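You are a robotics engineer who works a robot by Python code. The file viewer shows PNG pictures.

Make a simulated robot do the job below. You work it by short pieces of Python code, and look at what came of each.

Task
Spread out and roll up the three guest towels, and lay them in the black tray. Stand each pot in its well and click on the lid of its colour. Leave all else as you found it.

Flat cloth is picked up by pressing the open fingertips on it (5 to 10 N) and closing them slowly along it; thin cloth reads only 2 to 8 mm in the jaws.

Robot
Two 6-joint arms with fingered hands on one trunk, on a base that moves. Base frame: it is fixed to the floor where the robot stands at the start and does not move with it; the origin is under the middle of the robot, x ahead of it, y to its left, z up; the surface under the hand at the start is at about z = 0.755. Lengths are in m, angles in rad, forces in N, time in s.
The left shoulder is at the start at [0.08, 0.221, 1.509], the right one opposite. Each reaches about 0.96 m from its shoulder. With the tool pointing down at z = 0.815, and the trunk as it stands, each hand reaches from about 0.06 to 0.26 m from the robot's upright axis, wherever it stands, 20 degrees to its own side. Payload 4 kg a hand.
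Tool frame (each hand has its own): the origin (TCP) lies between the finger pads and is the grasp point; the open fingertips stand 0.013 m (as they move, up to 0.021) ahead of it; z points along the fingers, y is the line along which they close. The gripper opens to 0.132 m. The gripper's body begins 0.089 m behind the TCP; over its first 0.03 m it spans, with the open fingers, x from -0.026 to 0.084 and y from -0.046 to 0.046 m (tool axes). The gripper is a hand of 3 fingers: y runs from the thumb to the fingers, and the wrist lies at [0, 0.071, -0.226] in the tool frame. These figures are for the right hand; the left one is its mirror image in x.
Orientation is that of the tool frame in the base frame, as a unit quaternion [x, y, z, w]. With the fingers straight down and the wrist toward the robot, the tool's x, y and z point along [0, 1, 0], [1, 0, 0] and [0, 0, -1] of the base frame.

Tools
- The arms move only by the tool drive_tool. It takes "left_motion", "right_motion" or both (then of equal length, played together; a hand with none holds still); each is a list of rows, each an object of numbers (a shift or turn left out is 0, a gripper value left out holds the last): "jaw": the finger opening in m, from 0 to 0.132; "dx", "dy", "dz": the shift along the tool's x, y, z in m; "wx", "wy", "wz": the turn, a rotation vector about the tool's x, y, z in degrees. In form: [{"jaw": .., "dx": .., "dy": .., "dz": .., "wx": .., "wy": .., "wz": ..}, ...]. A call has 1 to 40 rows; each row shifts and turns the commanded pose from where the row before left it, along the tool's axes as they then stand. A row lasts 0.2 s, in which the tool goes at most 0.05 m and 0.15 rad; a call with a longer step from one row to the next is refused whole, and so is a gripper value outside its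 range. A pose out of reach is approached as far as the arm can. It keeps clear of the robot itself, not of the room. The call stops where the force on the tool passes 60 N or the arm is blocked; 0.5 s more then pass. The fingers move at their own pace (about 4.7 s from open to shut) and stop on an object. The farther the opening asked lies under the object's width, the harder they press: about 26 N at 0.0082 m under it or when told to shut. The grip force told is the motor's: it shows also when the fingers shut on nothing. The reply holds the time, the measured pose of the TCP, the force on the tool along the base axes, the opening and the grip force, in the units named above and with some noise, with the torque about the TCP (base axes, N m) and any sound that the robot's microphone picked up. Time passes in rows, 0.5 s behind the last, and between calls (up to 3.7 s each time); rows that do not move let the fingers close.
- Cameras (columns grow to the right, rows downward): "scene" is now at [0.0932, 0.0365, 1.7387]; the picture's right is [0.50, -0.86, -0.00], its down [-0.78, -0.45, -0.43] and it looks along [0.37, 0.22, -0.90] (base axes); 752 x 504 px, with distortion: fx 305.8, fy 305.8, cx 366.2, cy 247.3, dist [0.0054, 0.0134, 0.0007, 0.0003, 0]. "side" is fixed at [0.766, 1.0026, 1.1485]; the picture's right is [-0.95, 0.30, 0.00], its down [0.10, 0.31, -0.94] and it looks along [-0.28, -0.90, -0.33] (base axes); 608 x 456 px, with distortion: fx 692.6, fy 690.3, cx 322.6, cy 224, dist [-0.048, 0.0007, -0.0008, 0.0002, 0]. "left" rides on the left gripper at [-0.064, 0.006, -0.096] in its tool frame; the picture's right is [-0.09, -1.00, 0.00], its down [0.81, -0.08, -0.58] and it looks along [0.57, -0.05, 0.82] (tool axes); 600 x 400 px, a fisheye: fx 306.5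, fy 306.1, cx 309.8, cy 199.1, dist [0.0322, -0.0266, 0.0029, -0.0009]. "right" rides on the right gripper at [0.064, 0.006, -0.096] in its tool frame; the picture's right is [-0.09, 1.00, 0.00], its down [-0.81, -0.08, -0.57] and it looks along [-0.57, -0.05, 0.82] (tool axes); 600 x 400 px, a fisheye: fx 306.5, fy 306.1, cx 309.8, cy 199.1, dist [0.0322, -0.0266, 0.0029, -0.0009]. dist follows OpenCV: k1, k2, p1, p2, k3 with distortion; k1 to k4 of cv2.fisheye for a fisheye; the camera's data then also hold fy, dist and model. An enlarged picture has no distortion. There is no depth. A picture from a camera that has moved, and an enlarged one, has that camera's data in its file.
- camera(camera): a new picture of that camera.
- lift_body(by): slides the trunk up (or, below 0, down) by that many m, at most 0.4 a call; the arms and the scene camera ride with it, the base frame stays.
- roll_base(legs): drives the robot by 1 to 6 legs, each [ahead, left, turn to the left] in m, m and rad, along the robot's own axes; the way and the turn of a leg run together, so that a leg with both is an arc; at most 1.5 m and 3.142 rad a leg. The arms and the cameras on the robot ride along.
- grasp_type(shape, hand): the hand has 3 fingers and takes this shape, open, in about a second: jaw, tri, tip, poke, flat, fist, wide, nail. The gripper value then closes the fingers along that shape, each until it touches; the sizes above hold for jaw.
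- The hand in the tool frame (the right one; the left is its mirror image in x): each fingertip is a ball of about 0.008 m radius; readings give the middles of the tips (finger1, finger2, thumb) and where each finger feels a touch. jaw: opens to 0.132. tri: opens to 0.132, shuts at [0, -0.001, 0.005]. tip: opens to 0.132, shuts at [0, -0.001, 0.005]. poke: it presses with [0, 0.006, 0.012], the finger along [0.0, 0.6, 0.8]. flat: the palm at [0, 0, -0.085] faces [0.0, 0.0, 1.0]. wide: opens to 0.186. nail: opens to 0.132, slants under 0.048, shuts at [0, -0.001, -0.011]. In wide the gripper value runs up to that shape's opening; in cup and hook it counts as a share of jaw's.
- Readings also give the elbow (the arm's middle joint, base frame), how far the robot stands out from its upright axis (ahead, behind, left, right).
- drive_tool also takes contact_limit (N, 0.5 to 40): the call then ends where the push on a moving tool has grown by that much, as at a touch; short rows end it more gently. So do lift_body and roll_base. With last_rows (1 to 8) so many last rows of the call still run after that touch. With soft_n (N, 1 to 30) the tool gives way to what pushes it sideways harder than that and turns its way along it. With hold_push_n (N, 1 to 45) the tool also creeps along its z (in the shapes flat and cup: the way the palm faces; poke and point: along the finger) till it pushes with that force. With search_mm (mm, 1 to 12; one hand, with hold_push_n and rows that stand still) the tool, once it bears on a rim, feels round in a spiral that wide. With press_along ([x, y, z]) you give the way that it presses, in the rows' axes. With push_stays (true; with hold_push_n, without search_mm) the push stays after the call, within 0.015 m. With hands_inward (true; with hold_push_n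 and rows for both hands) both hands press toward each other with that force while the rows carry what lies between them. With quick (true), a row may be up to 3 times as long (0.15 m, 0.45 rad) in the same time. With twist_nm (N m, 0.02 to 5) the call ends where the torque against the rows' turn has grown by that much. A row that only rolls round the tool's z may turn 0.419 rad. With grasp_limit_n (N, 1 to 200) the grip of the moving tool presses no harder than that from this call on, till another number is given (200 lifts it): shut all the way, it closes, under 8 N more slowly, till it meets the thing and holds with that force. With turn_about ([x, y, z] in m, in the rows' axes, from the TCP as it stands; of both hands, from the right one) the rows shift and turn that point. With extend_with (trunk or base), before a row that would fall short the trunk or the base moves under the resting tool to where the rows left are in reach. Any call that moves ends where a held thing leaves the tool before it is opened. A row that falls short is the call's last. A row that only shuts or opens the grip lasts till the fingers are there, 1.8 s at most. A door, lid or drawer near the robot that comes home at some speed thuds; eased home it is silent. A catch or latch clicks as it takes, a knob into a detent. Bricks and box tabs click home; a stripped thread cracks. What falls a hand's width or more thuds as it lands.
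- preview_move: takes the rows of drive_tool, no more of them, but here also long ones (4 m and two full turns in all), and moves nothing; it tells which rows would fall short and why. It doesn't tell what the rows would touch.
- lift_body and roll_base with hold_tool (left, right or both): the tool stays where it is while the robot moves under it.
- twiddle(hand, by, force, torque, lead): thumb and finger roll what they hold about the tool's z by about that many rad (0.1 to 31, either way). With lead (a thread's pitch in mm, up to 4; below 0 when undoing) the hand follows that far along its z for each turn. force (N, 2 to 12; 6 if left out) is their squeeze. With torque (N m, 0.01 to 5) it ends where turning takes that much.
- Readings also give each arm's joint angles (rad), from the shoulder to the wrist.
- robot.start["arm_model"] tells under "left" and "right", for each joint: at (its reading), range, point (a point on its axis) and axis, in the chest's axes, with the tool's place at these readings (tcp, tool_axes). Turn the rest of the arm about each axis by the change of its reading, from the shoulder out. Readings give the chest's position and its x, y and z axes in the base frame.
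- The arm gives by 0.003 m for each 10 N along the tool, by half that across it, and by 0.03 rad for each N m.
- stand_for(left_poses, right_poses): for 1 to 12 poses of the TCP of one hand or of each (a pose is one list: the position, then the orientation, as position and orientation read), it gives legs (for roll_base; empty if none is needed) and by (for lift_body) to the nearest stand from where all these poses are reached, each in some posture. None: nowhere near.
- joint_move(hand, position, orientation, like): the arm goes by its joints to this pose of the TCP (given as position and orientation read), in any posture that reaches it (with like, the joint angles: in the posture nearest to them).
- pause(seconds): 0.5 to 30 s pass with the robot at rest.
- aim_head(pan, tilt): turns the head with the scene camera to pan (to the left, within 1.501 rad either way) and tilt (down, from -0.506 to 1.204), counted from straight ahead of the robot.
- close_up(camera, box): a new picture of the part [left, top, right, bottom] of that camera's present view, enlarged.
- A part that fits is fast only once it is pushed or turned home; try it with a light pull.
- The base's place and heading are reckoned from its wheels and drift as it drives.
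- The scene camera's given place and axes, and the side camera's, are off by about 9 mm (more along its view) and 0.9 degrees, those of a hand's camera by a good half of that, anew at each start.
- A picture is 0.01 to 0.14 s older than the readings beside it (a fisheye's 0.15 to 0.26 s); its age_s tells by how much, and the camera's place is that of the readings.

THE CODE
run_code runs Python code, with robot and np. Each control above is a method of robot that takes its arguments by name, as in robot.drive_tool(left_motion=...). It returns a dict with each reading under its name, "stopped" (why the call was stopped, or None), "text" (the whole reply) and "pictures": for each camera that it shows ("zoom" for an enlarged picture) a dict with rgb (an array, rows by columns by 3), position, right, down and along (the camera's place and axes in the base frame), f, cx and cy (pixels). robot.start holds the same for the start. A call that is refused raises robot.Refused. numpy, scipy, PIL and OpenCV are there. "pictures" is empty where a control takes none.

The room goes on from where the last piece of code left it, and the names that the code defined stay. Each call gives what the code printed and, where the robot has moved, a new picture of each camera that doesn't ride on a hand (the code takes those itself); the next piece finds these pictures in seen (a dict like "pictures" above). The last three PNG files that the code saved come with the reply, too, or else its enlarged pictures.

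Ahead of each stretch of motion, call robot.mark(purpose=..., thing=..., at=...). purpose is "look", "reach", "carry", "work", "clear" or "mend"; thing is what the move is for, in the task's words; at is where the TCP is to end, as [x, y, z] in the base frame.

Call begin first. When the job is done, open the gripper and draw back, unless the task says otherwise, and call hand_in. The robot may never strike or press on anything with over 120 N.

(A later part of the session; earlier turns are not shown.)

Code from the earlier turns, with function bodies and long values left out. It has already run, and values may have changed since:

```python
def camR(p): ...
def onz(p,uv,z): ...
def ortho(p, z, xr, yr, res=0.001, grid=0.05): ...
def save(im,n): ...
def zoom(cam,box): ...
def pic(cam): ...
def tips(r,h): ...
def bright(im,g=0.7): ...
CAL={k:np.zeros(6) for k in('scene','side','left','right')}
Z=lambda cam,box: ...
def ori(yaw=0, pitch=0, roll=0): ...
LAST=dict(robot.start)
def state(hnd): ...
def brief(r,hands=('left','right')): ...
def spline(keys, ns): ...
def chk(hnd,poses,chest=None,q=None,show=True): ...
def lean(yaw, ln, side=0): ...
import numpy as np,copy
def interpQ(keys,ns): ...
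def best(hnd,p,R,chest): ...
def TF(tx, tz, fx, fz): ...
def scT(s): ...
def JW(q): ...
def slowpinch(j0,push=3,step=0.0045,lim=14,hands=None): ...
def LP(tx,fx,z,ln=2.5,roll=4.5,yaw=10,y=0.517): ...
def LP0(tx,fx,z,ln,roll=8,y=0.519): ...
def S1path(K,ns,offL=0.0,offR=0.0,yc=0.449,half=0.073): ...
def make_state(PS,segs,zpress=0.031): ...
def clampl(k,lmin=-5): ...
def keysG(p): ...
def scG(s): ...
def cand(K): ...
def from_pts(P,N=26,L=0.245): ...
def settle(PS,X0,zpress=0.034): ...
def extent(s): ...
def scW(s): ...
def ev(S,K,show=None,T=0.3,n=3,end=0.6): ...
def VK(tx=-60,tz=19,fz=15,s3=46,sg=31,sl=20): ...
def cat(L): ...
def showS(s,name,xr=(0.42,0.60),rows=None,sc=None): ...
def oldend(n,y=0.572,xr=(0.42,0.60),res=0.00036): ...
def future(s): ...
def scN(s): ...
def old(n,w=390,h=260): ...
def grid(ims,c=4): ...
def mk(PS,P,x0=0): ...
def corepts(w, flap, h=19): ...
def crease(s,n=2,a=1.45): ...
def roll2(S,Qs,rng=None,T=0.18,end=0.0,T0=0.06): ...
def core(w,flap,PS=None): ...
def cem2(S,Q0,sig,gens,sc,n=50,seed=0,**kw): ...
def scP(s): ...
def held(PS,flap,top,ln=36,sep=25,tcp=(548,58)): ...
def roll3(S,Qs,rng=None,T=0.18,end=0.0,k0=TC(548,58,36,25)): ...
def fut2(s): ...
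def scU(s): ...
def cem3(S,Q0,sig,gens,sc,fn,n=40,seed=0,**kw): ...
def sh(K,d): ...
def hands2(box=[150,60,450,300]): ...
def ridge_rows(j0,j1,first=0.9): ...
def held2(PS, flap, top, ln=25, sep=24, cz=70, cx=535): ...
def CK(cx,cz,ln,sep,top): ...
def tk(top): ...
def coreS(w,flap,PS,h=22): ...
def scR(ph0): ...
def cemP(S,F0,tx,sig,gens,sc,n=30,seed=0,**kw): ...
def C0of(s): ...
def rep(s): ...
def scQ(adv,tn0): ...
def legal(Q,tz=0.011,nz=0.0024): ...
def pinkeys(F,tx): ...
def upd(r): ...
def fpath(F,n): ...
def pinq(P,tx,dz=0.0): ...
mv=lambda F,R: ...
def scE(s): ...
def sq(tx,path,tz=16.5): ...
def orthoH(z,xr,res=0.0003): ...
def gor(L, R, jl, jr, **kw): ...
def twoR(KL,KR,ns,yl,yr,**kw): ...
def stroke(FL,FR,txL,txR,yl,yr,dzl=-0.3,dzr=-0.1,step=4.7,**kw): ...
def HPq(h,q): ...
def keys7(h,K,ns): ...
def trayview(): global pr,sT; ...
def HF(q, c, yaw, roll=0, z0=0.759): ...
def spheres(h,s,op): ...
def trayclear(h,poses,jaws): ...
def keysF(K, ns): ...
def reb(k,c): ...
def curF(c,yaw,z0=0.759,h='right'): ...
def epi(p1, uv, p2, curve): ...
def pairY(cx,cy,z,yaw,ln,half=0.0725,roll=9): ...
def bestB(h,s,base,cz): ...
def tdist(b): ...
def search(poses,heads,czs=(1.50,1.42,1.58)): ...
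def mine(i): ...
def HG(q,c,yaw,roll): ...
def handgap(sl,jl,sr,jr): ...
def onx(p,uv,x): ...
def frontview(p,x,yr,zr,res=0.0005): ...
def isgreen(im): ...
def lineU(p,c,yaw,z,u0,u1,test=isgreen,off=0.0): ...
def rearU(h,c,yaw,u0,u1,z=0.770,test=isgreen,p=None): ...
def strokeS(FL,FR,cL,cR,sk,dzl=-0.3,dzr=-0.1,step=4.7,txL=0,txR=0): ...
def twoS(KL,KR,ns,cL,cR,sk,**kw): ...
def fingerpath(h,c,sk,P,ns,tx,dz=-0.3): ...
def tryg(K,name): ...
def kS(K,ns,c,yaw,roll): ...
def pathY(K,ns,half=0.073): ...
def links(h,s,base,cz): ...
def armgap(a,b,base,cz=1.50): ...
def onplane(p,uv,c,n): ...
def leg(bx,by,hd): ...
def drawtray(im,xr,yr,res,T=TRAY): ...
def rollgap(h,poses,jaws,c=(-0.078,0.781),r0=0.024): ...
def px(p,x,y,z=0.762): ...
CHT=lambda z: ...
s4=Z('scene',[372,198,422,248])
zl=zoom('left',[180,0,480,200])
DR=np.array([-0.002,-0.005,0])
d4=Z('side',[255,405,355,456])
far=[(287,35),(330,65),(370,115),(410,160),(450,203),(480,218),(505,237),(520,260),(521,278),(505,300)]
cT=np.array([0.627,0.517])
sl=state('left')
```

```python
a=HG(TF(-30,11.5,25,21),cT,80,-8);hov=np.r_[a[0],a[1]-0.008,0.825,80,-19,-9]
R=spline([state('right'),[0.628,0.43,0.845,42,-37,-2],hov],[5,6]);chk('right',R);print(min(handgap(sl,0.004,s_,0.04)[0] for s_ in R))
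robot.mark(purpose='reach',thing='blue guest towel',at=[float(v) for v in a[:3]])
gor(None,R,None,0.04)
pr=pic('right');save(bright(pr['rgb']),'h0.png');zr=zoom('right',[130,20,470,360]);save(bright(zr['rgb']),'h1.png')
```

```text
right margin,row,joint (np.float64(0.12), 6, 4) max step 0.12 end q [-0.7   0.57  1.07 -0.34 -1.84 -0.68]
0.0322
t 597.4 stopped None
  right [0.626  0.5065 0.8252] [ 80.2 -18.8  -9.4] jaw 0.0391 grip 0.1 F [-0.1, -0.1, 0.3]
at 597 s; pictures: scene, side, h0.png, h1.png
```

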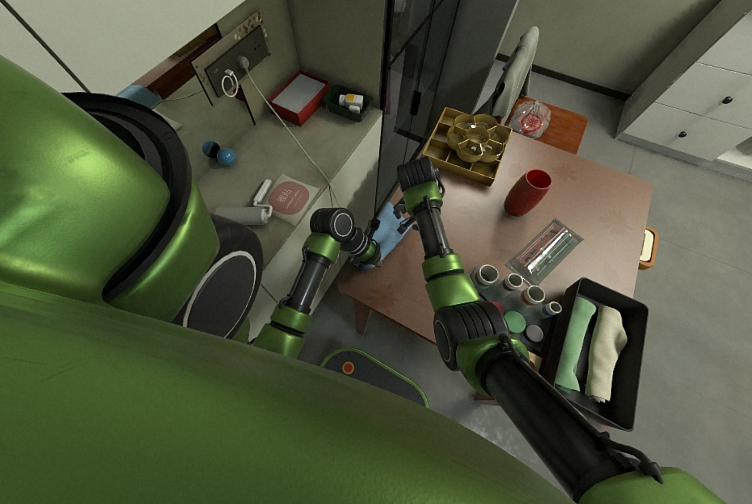

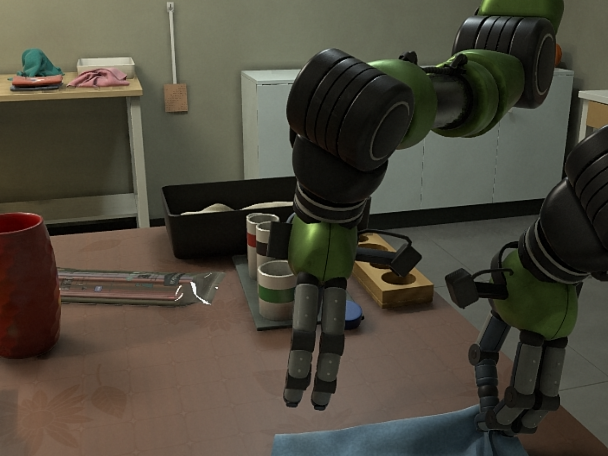

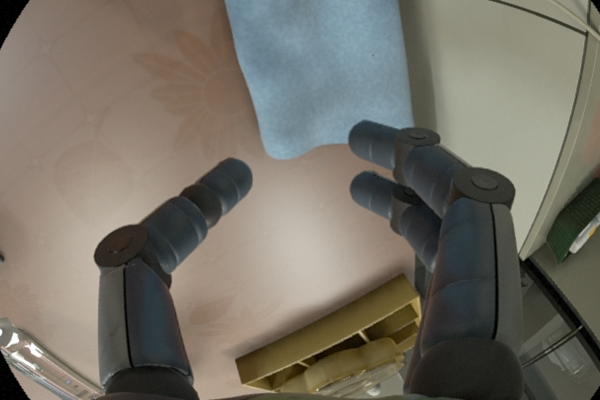

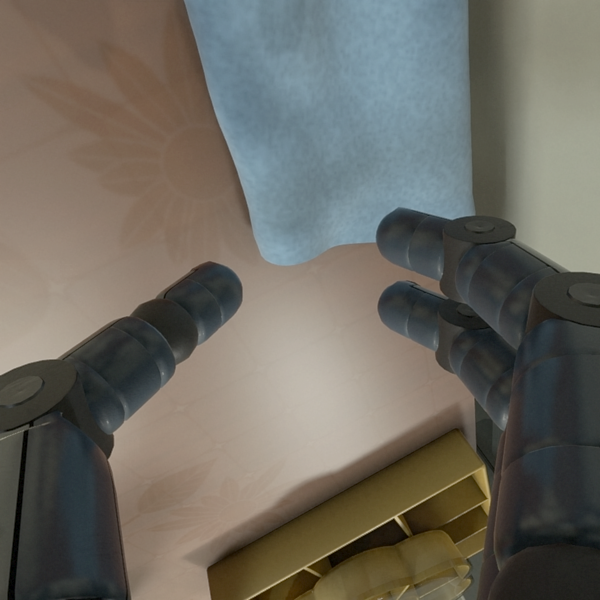

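```python
KT=[TF(-30,11.5,25,20),TF(-24,11.3,19,17),TF(-16,12,11,16.5),TF(-11,12.5,5.5,16)]
R=spline([state('right'),HG(KT[0],cT,80,-8)],[4]);Q=interpQ(KT,[3,3,2]);R2=[HG(q,cT,80,-8) for q in Q]
jr=[JW(KT[0])]*4+[JW(q) for q in Q[:-1]]+[0.0]*4;R=R+R2+[R2[-1]]*3;chk('right',R)
robot.mark(purpose='work',thing='blue guest towel',at=[float(v) for v in R[-1][:3]])
gor(None,R,None,jr,grasp_limit_n=14)
zr=zoom('right',[130,20,470,360]);save(bright(zr['rgb']),'h1.png');save(bright(Z('side',[240,360,400,456])['rgb']),'e1.png');print(tips(LAST,'right'))
```

```text
right margin,row,joint (np.float64(0.18), 0, 4) max step 0.22 end q [-0.73  0.73  0.63 -0.39 -1.69 -0.59]
t 600.5 stopped None
  right [0.6266 0.5136 0.7744] [ 79.8 -12.   -7.8] jaw 0.0118 grip 13.7 F [0.2, 0.4, 0.5]
[[0.6176 0.5265 0.7709]
 [0.6411 0.5211 0.7745]
 [0.6249 0.506  0.7718]]
at 601 s; pictures: scene, side, h1.png, e1.png
```

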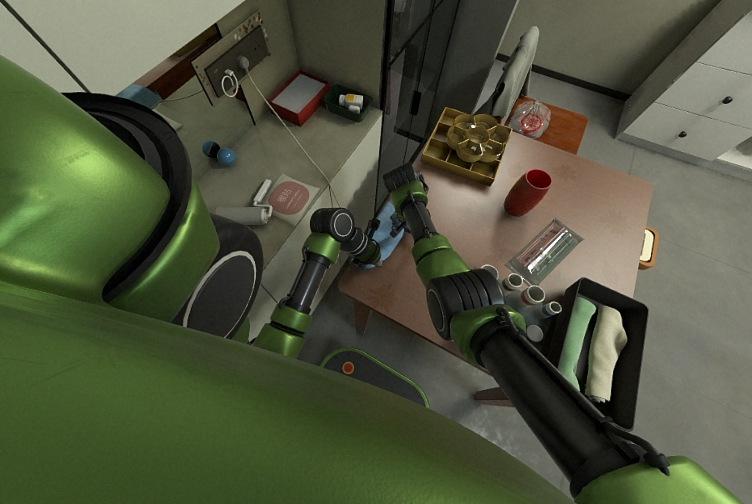

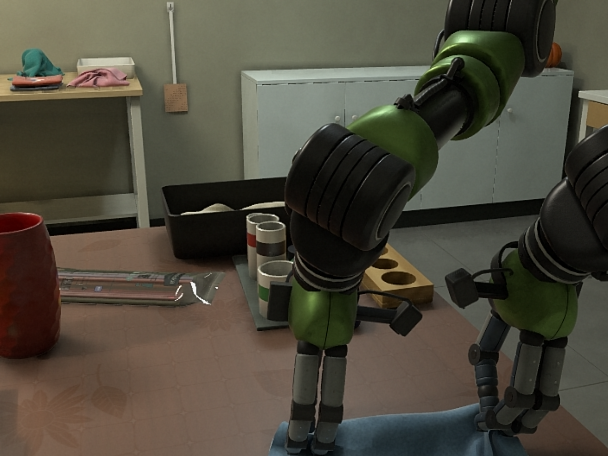

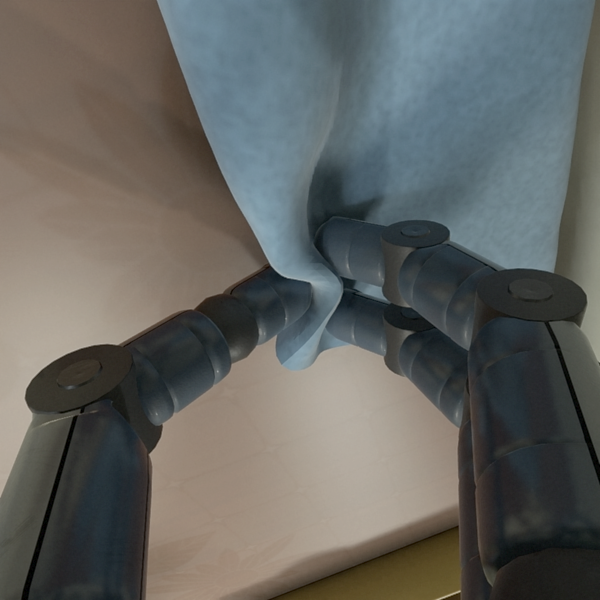

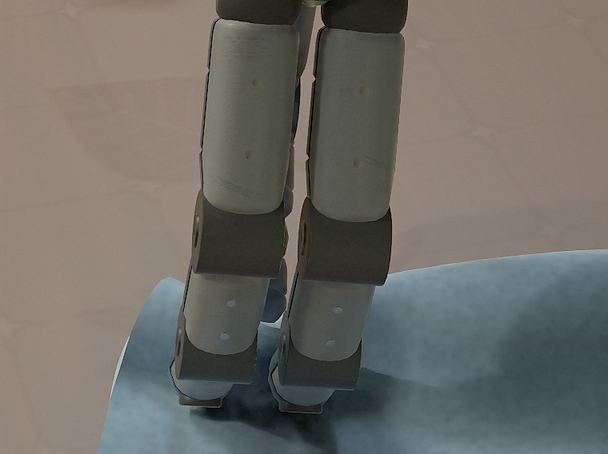

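```python
robot.mark(purpose='work',thing='blue guest towel',at=[0.66,0.365,0.99])
r=upd(robot.lift_body(by=0.135));brief(r);print(r['chest position'])
pl=pic('left');pr=pic('right');save(np.hstack([bright(pl['rgb']),bright(pr['rgb'])]),'h1.png')
save(bright(Z('side',[200,220,560,456])['rgb']),'e1.png')
```

```text
t 602.9 stopped None
  left [0.47   0.5592 0.9281] [ 89.8  -2.9 -13.9] jaw 0.0043 grip 14.2 F [-0.3, -0.7, -0.3]
  right [0.6265 0.5137 0.9085] [ 79.8 -12.   -7.8] jaw 0.0118 grip 13.9 F [-0.1, 0.2, 0.1]
[0.0723, 0.3596, 1.5008]
at 603 s; pictures: scene, side, h1.png, e1.png
```

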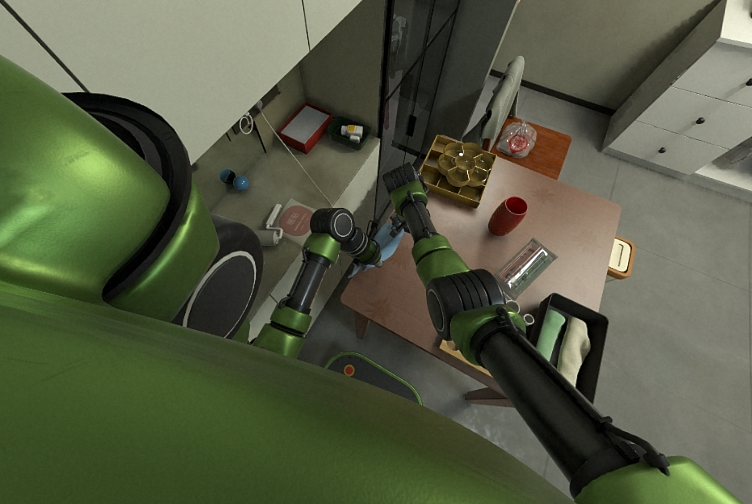

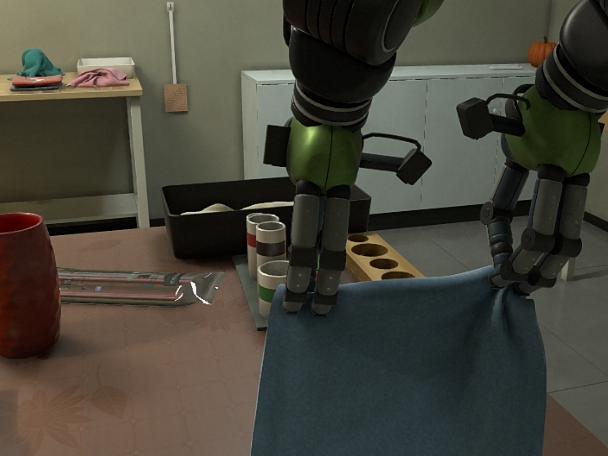

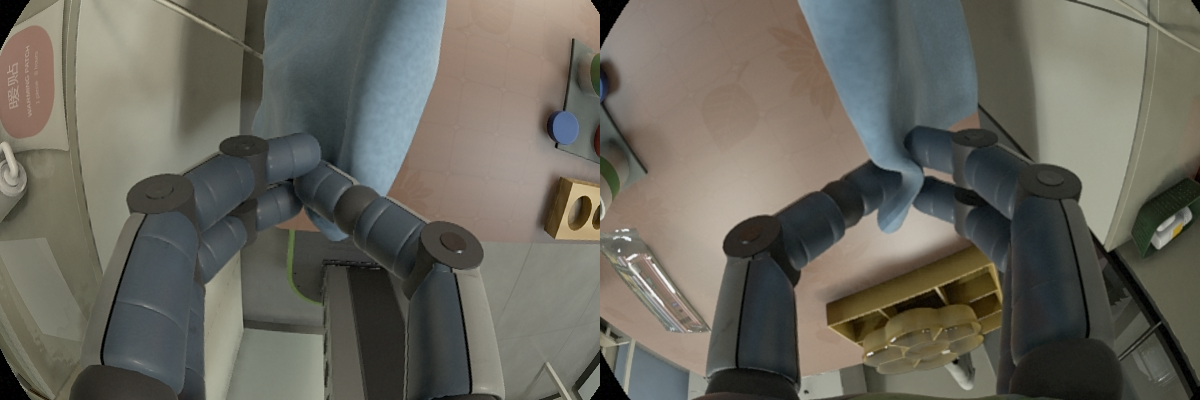

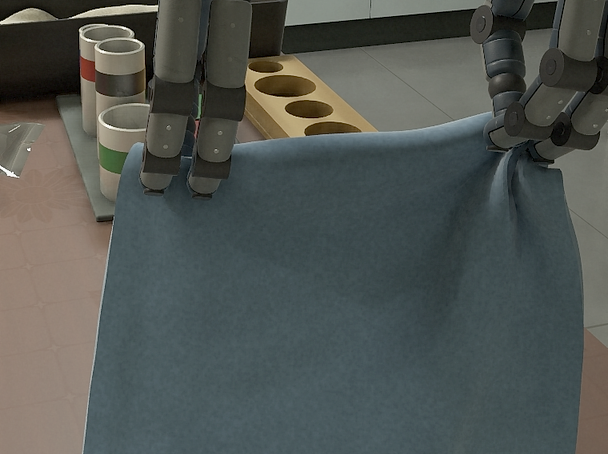

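```python
L=spline([state('left'),np.r_[0.555,0.556,0.985,lean(82,22,3)],np.r_[0.66,0.536,1.012,lean(72,28,4)]],[6,6])
R=spline([state('right'),np.r_[0.66,0.432,0.965,42,-36,0],[0.662,0.367,0.992,0,-37,9]],[6,6])
print([round(np.linalg.norm(l[:3]-r_[:3]),3) for l,r_ in zip(L,R)]);print(min(handgap(l,0.004,r_,0.012)[0] for l,r_ in zip(L,R)));chk('left',L);chk('right',R)
gor(L,R,None,None)
sH_=Z('scene',[380,175,490,275]);save(bright(sH_['rgb']),'g1.png');hands2([100,20,500,340])
save(bright(Z('side',[60,80,460,456])['rgb']),'e1.png')
```

```text
[np.float64(0.164), np.float64(0.165), np.float64(0.165), np.float64(0.165), np.float64(0.165), np.float64(0.164), np.float64(0.163), np.float64(0.162), np.float64(0.163), np.float64(0.164), np.float64(0.166), np.float64(0.17)]
0.045
left margin,row,joint (np.float64(0.29), 8, 4) max step 0.05 end q [ 0.09  0.14  1.77  0.75 -1.7   1.19]
right margin,row,joint (np.float64(0.13), 9, 4) max step 0.18 end q [-0.42  0.28  1.58  0.14 -1.86  0.36]
t 606.2 stopped None
  left [0.6593 0.536  1.0139] [ 74.2  -4.6 -28.3] jaw 0.004 grip 13.9 F [0.0, -0.5, 0.0]
  right [0.6615 0.3665 0.992 ] [ -0.1 -36.8   9.4] jaw 0.0087 grip 14.4 F [-0.8, 0.9, -0.1]
at 608 s; pictures: scene, side, g1.png, h1.png, e1.png
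```

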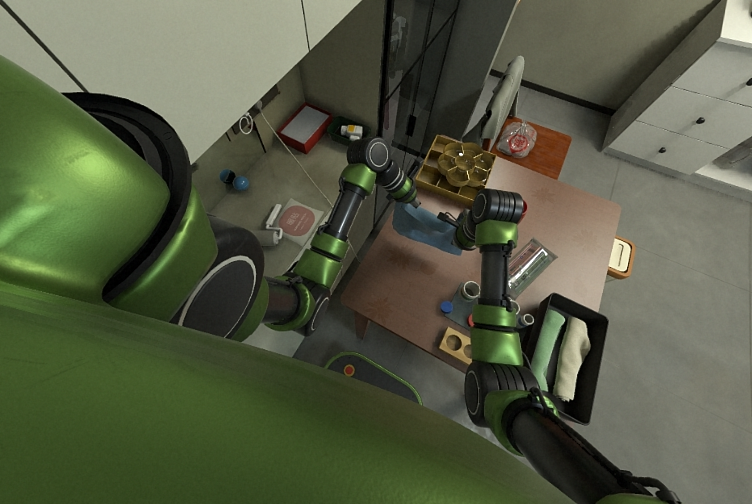

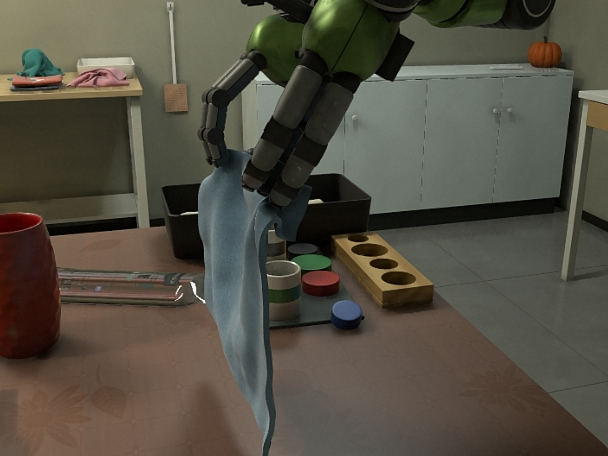

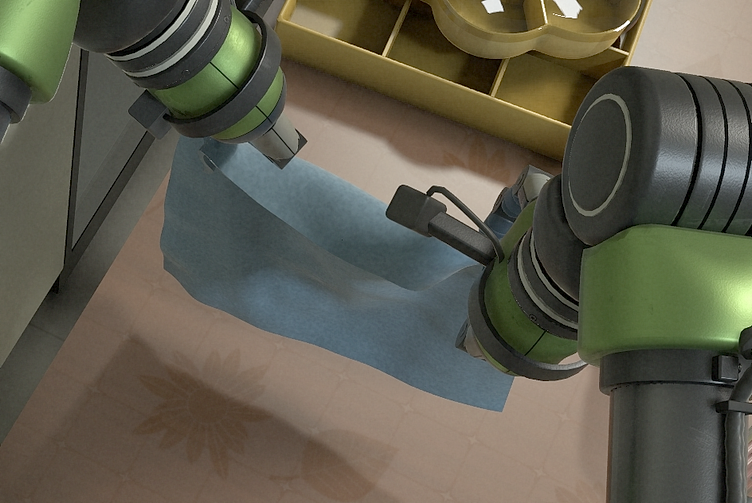

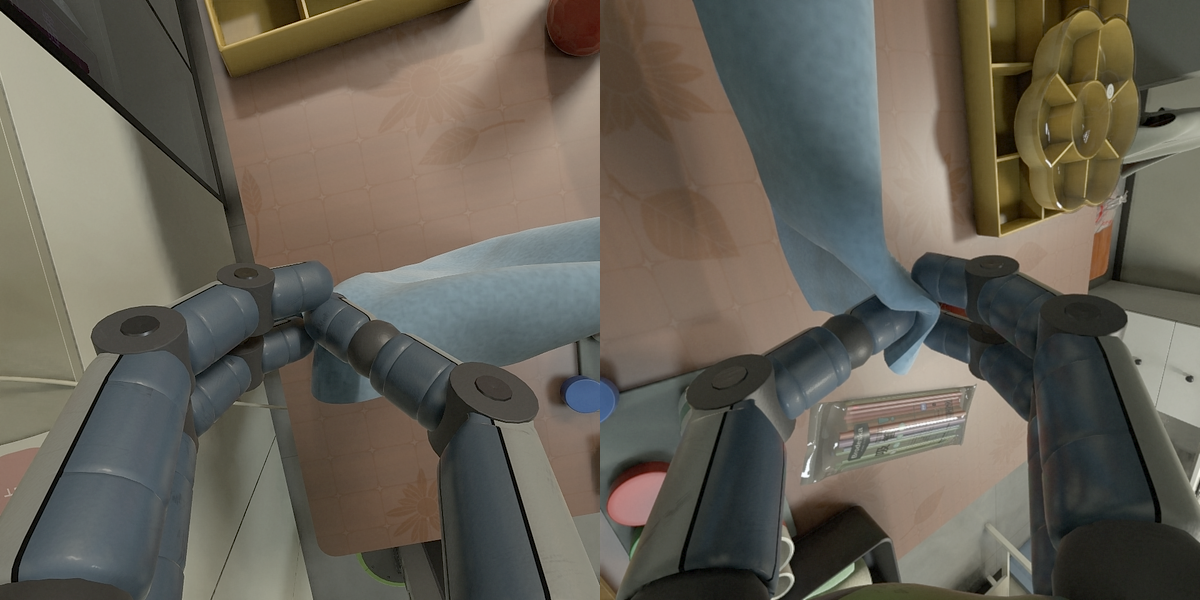

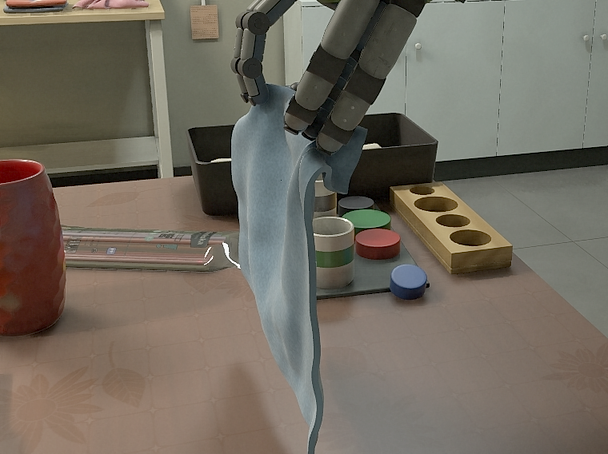

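```python
dH_=Z('side',[150,130,330,456]);save(bright(dH_['rgb']),'e1.png')
save(frontview(sH_,0.675,(0.28,0.62),(0.72,1.06)),'o1.png')
zr=zoom('right',[130,0,400,270]);save(bright(zr['rgb'],0.55),'h1.png')
print([np.round(onx(sH_,[(502,411),(164,270)],x_),3).tolist() for x_ in(0.66,0.675,0.69)])
```

```text
[[[0.66, 0.32, 0.84], [0.66, 0.558, 0.81]], [[0.675, 0.318, 0.813], [0.675, 0.563, 0.782]], [[0.69, 0.315, 0.786], [0.69, 0.568, 0.755]]]
at 608 s; pictures: e1.png, o1.png, h1.png
```

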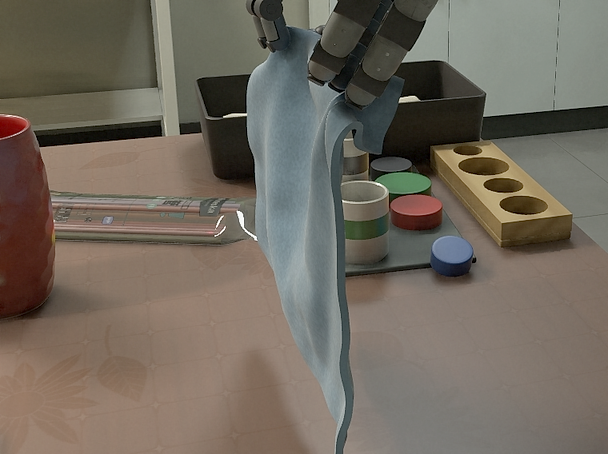

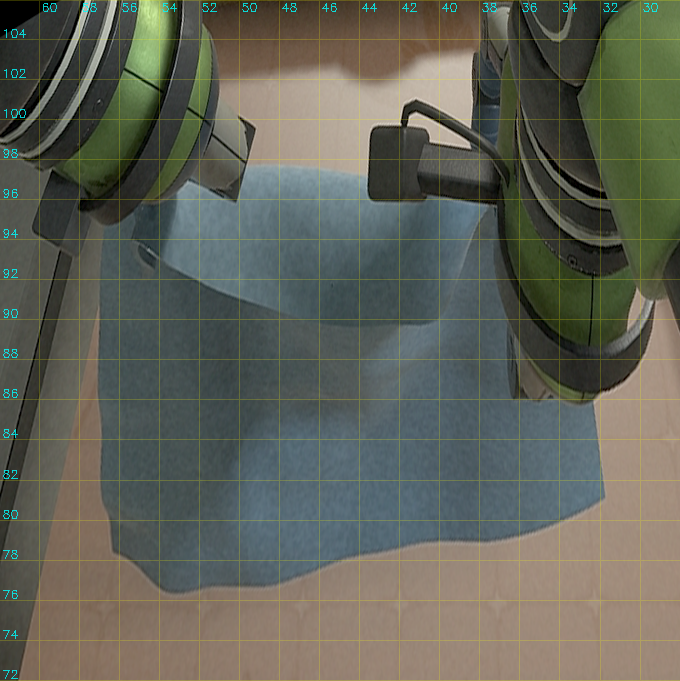

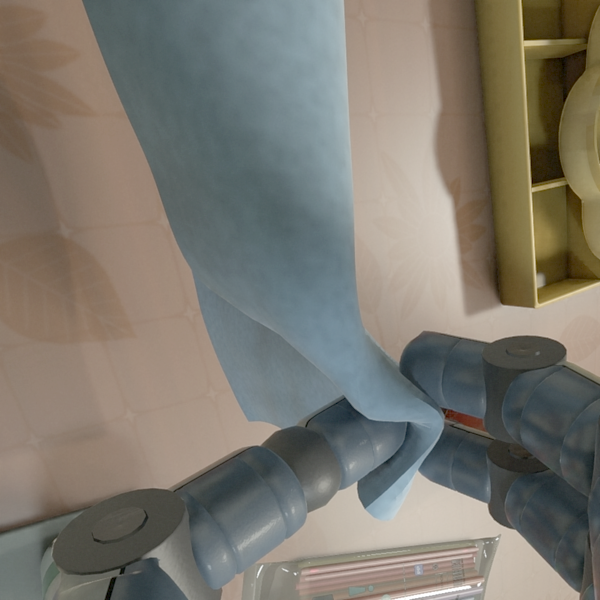

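```python
kl=[(0.698,0.995,27),(0.676,0.965,25),(0.620,0.920,22),(0.552,0.860,17),(0.500,0.820,11),(0.488,0.792,8)]
off=[(-0.006,-0.021),(-0.003,-0.021),(0.002,-0.019),(0.009,-0.014),(0.016,-0.004),(0.018,0.0)];lr=[35,33,28,20,9,4]
L=spline([state('left')]+[np.r_[k[0],0.534,k[1],lean(78,k[2],3)] for k in kl],[2,2,3,4,3,3])
R=spline([state('right')]+[[k[0]+o[0],0.362,k[1]+o[1],0,-l_,9] for k,o,l_ in zip(kl,off,lr)],[2,2,3,4,3,3])
chk('left',L);chk('right',R)
robot.mark(purpose='work',thing='blue guest towel',at=[0.506,0.362,0.792])
gor(L,R,None,None)
hands2([100,20,500,340])
save(bright(Z('side',[190,270,540,456])['rgb']),'e1.png')
sB=Z('scene',[345,215,480,335]);save(bright(ortho(sB,0.76,(0.38,0.74),(0.28,0.62),0.0005,0.02)),'o1.png')
```

```text
left margin,row,joint (np.float64(0.38), 0, 4) max step 0.13 end q [ 0.11 -0.11  1.45  0.73 -1.51  1.09]
right margin,row,joint (np.float64(0.17), 14, 4) max step 0.12 end q [-0.43  0.27  1.02  0.38 -1.82  0.37]
t 612.3 stopped None
  left [0.4881 0.5334 0.7917] [78.1  1.2 -8.5] jaw 0.004 grip 13.2 F [0.7, -0.2, 0.7]
  right [0.5073 0.3611 0.7918] [-0.1 -4.1  9. ] jaw 0.0081 grip 14.0 F [0.0, 0.5, 0.8]
at 612 s; pictures: scene, side, h1.png, e1.png, o1.png
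```

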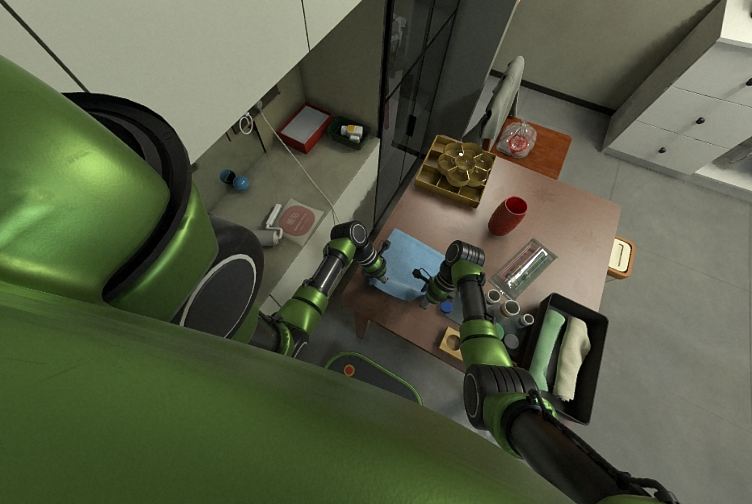

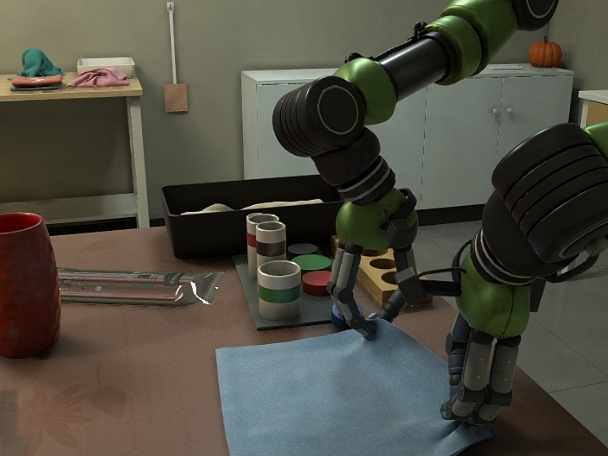

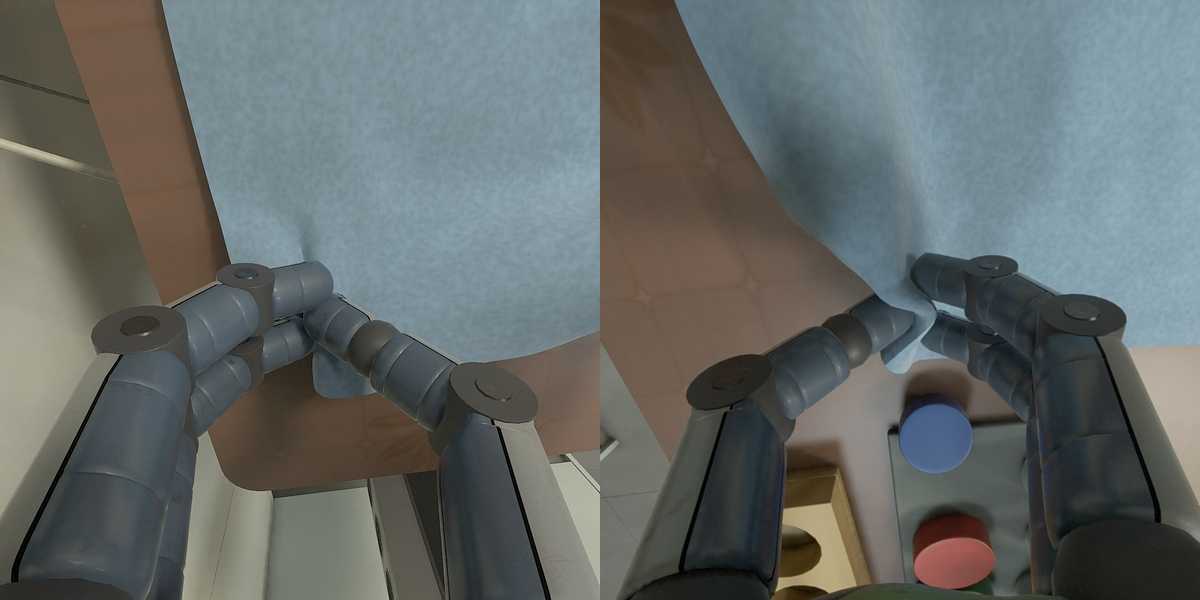

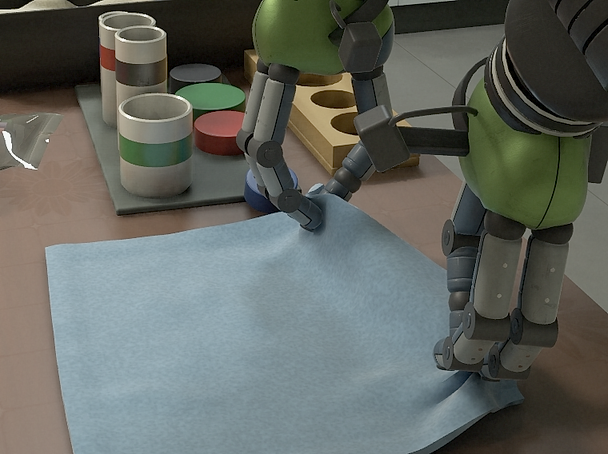

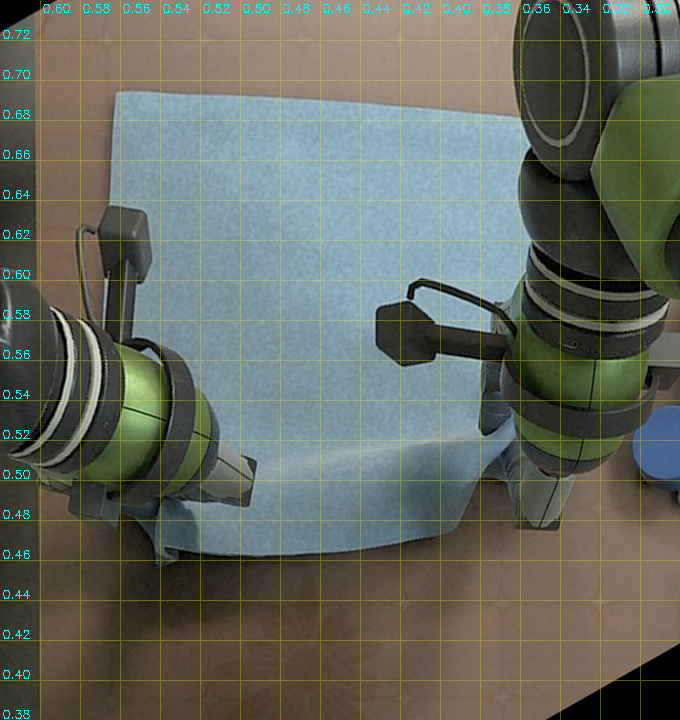

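```python
s5=Z('scene',[395,275,450,325]);save(bright(s5['rgb'],0.55),'g1.png')
zr=zoom('right',[200,80,380,260]);save(bright(zr['rgb'],0.55),'h1.png')
d5=Z('side',[330,295,420,360]);save(bright(d5['rgb'],0.55),'g2.png')
```

```text
at 612 s; pictures: g1.png, h1.png, g2.png
```

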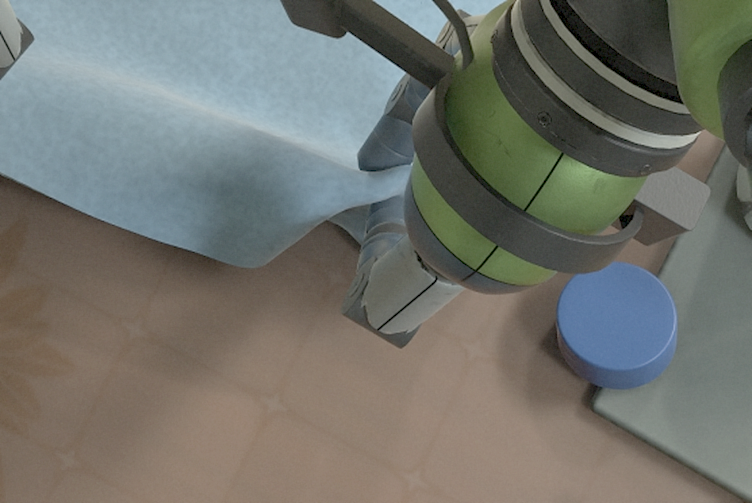

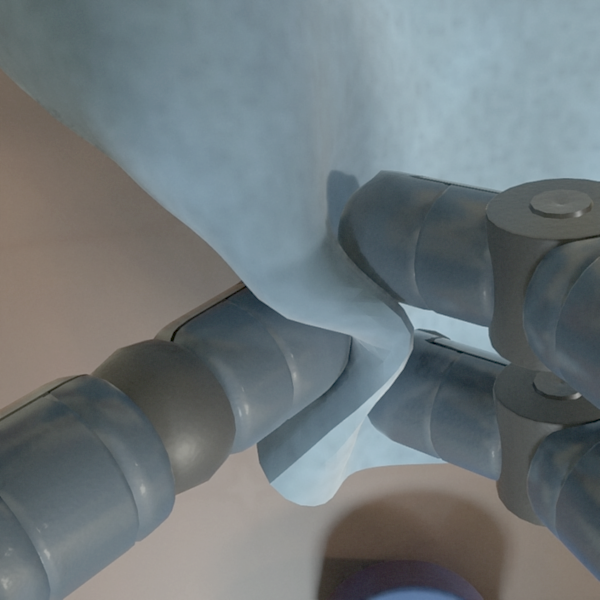

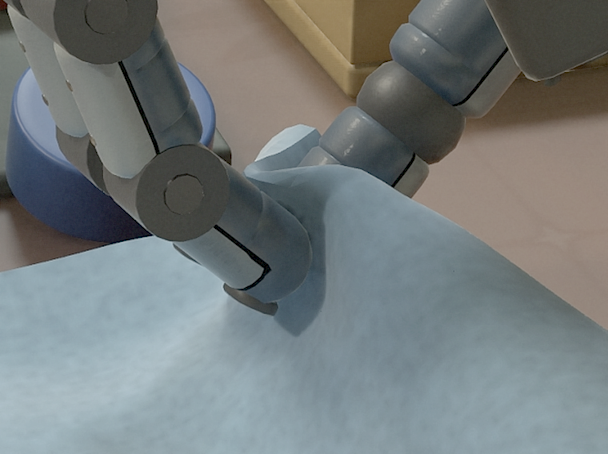

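```python
R=spline([state('right'),[0.528,0.360,0.822,0,-3,9]],[3]);L=spline([state('left'),np.r_[0.484,0.535,0.778,lean(80,6,2)]],[3]);chk('right',R);chk('left',L)
gor(L,R,None,None)
s5=Z('scene',[395,265,455,320]);save(bright(s5['rgb'],0.55),'g1.png')
zr=zoom('right',[170,40,410,280]);save(bright(zr['rgb'],0.55),'h1.png')
```

```text
right margin,row,joint (np.float64(0.1), 2, 4) max step 0.03 end q [-0.41  0.31  1.05  0.38 -1.91  0.37]
left margin,row,joint (np.float64(0.51), 0, 4) max step 0.04 end q [ 0.11 -0.09  1.4   0.72 -1.48  1.12]
t 613.6 stopped stopped in row 3 (left hand): the held thing left the tool; the commanded pose is now the measured one
  left [0.4842 0.5353 0.778 ] [80.1  1.  -6. ] jaw 0.0 grip 2.4 F [0.1, -0.3, 0.7]
  right [0.5276 0.3605 0.8214] [-0.1 -3.2  9. ] jaw 0.0081 grip 13.9 F [-0.3, 0.6, -0.1]
at 614 s; pictures: scene, side, g1.png, h1.png
```

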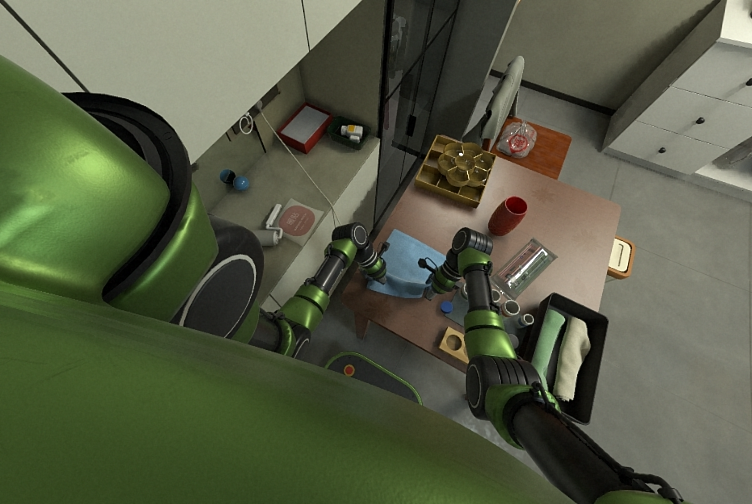

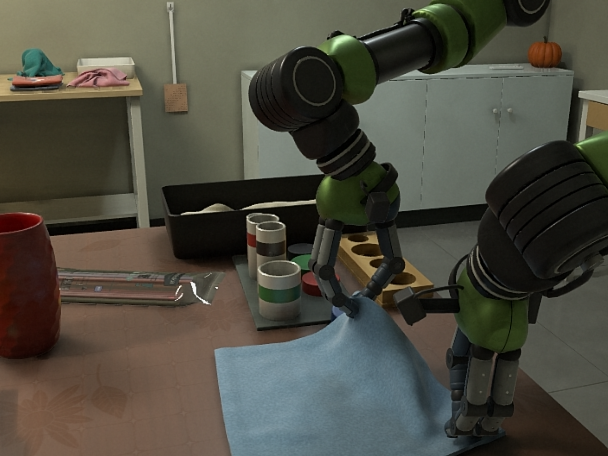

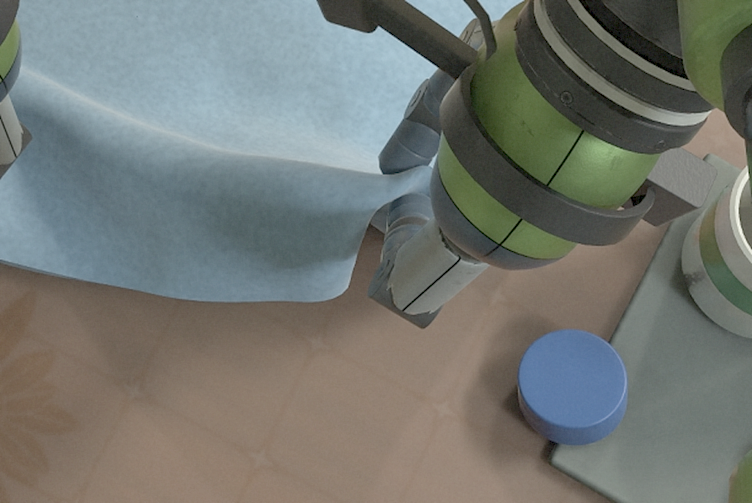

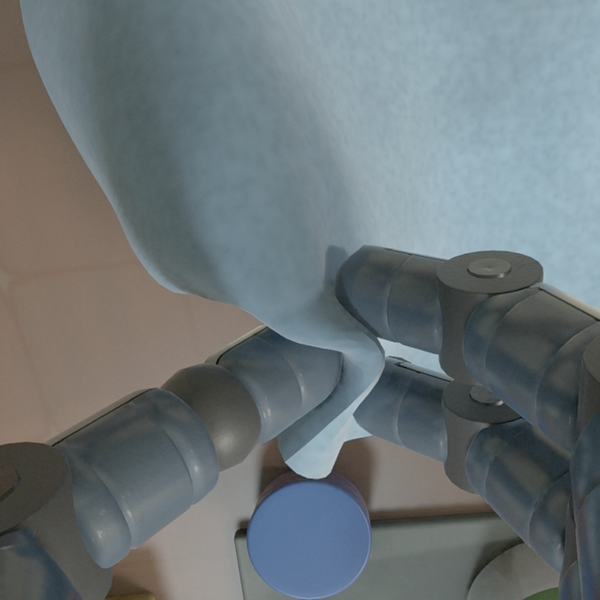

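```python
R=spline([state('right'),[0.531,0.361,0.803,0,-3,9],[0.543,0.362,0.787,0,-3,9],[0.552,0.362,0.776,0,-5,9]],[2,2,2])
L=spline([state('left'),np.r_[0.484,0.535,0.80,lean(72,7,3)],np.r_[0.485,0.53,0.815,lean(50,10,6)]],[2,4]);chk('right',R);chk('left',L)
gor(L,R,[0.006,0.011,0.016,0.021,0.026,0.031],None)
s5=Z('scene',[395,265,455,320]);save(bright(s5['rgb'],0.55),'g1.png')
hands2([130,20,450,320]);save(bright(Z('side',[190,270,540,456])['rgb']),'e1.png')
```

```text
right margin,row,joint (np.float64(0.13), 0, 4) max step 0.09 end q [-0.4   0.45  0.69  0.34 -1.67  0.28]
left margin,row,joint (np.float64(0.23), 5, 4) max step 0.09 end q [ 0.09 -0.07  1.5   0.6  -1.78  0.74]
t 615.5 stopped None
  left [0.4845 0.5298 0.8153] [ 50.7  -1.9 -11.5] jaw 0.0304 grip 0.0 F [0.8, -0.6, -0.1]
  right [0.5517 0.3618 0.7764] [ 0.  -5.   8.9] jaw 0.0081 grip 14.4 F [-0.9, 0.0, 2.2]
at 616 s; pictures: scene, side, g1.png, h1.png, e1.png
```

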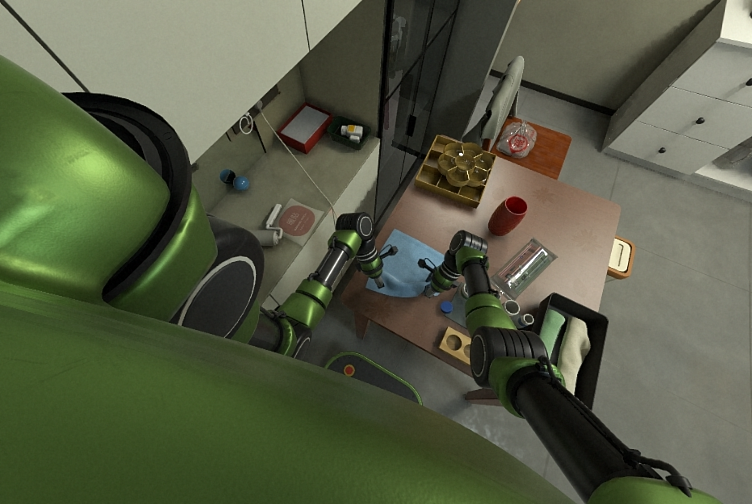

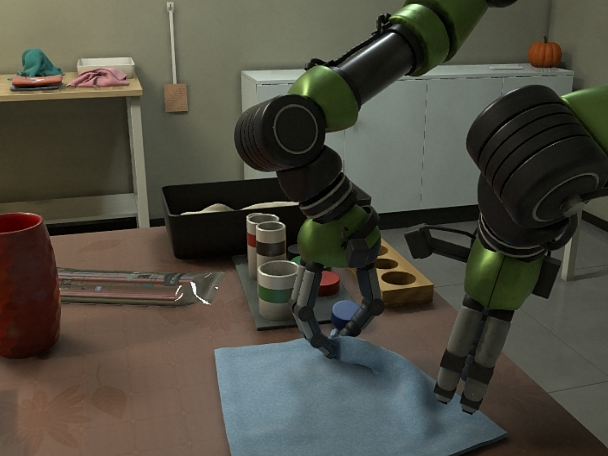

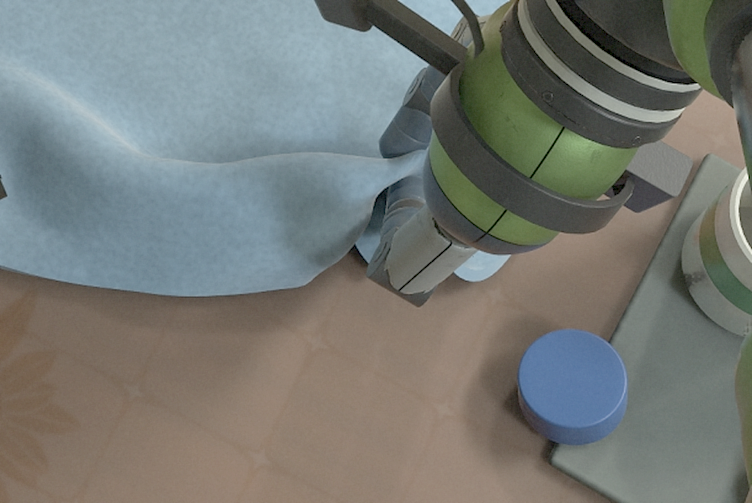

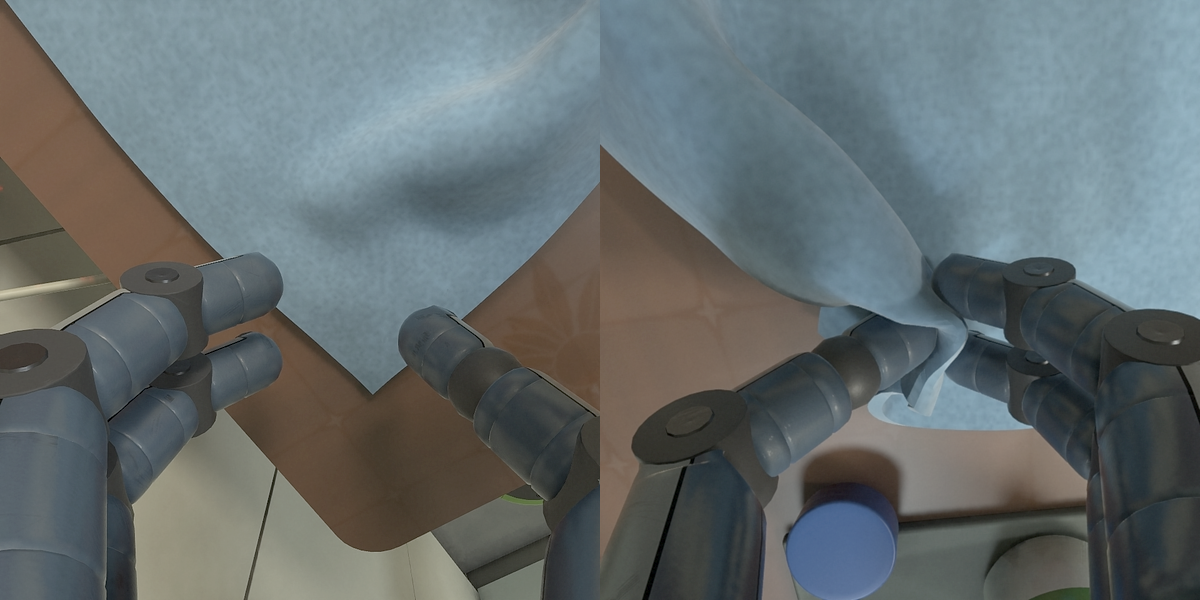

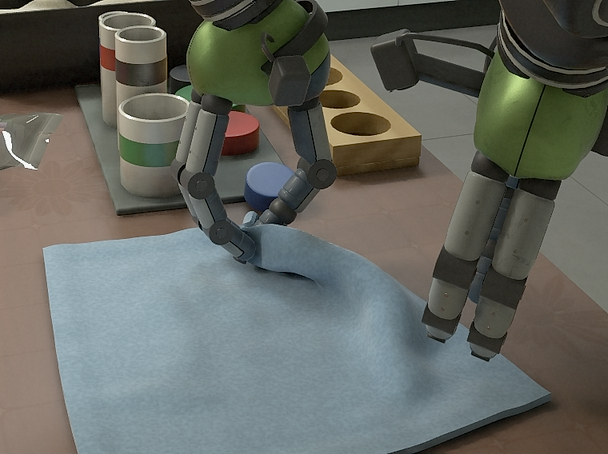

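```python
zr=zoom('right',[230,120,370,260]);save(bright(zr['rgb'],0.55),'h1.png')
s6=Z('scene',[420,282,450,305]);save(bright(s6['rgb'],0.55),'g1.png')
d6=Z('side',[305,320,375,375]);save(bright(d6['rgb'],0.55),'g2.png')
```

```text
at 616 s; pictures: h1.png, g1.png, g2.png
```

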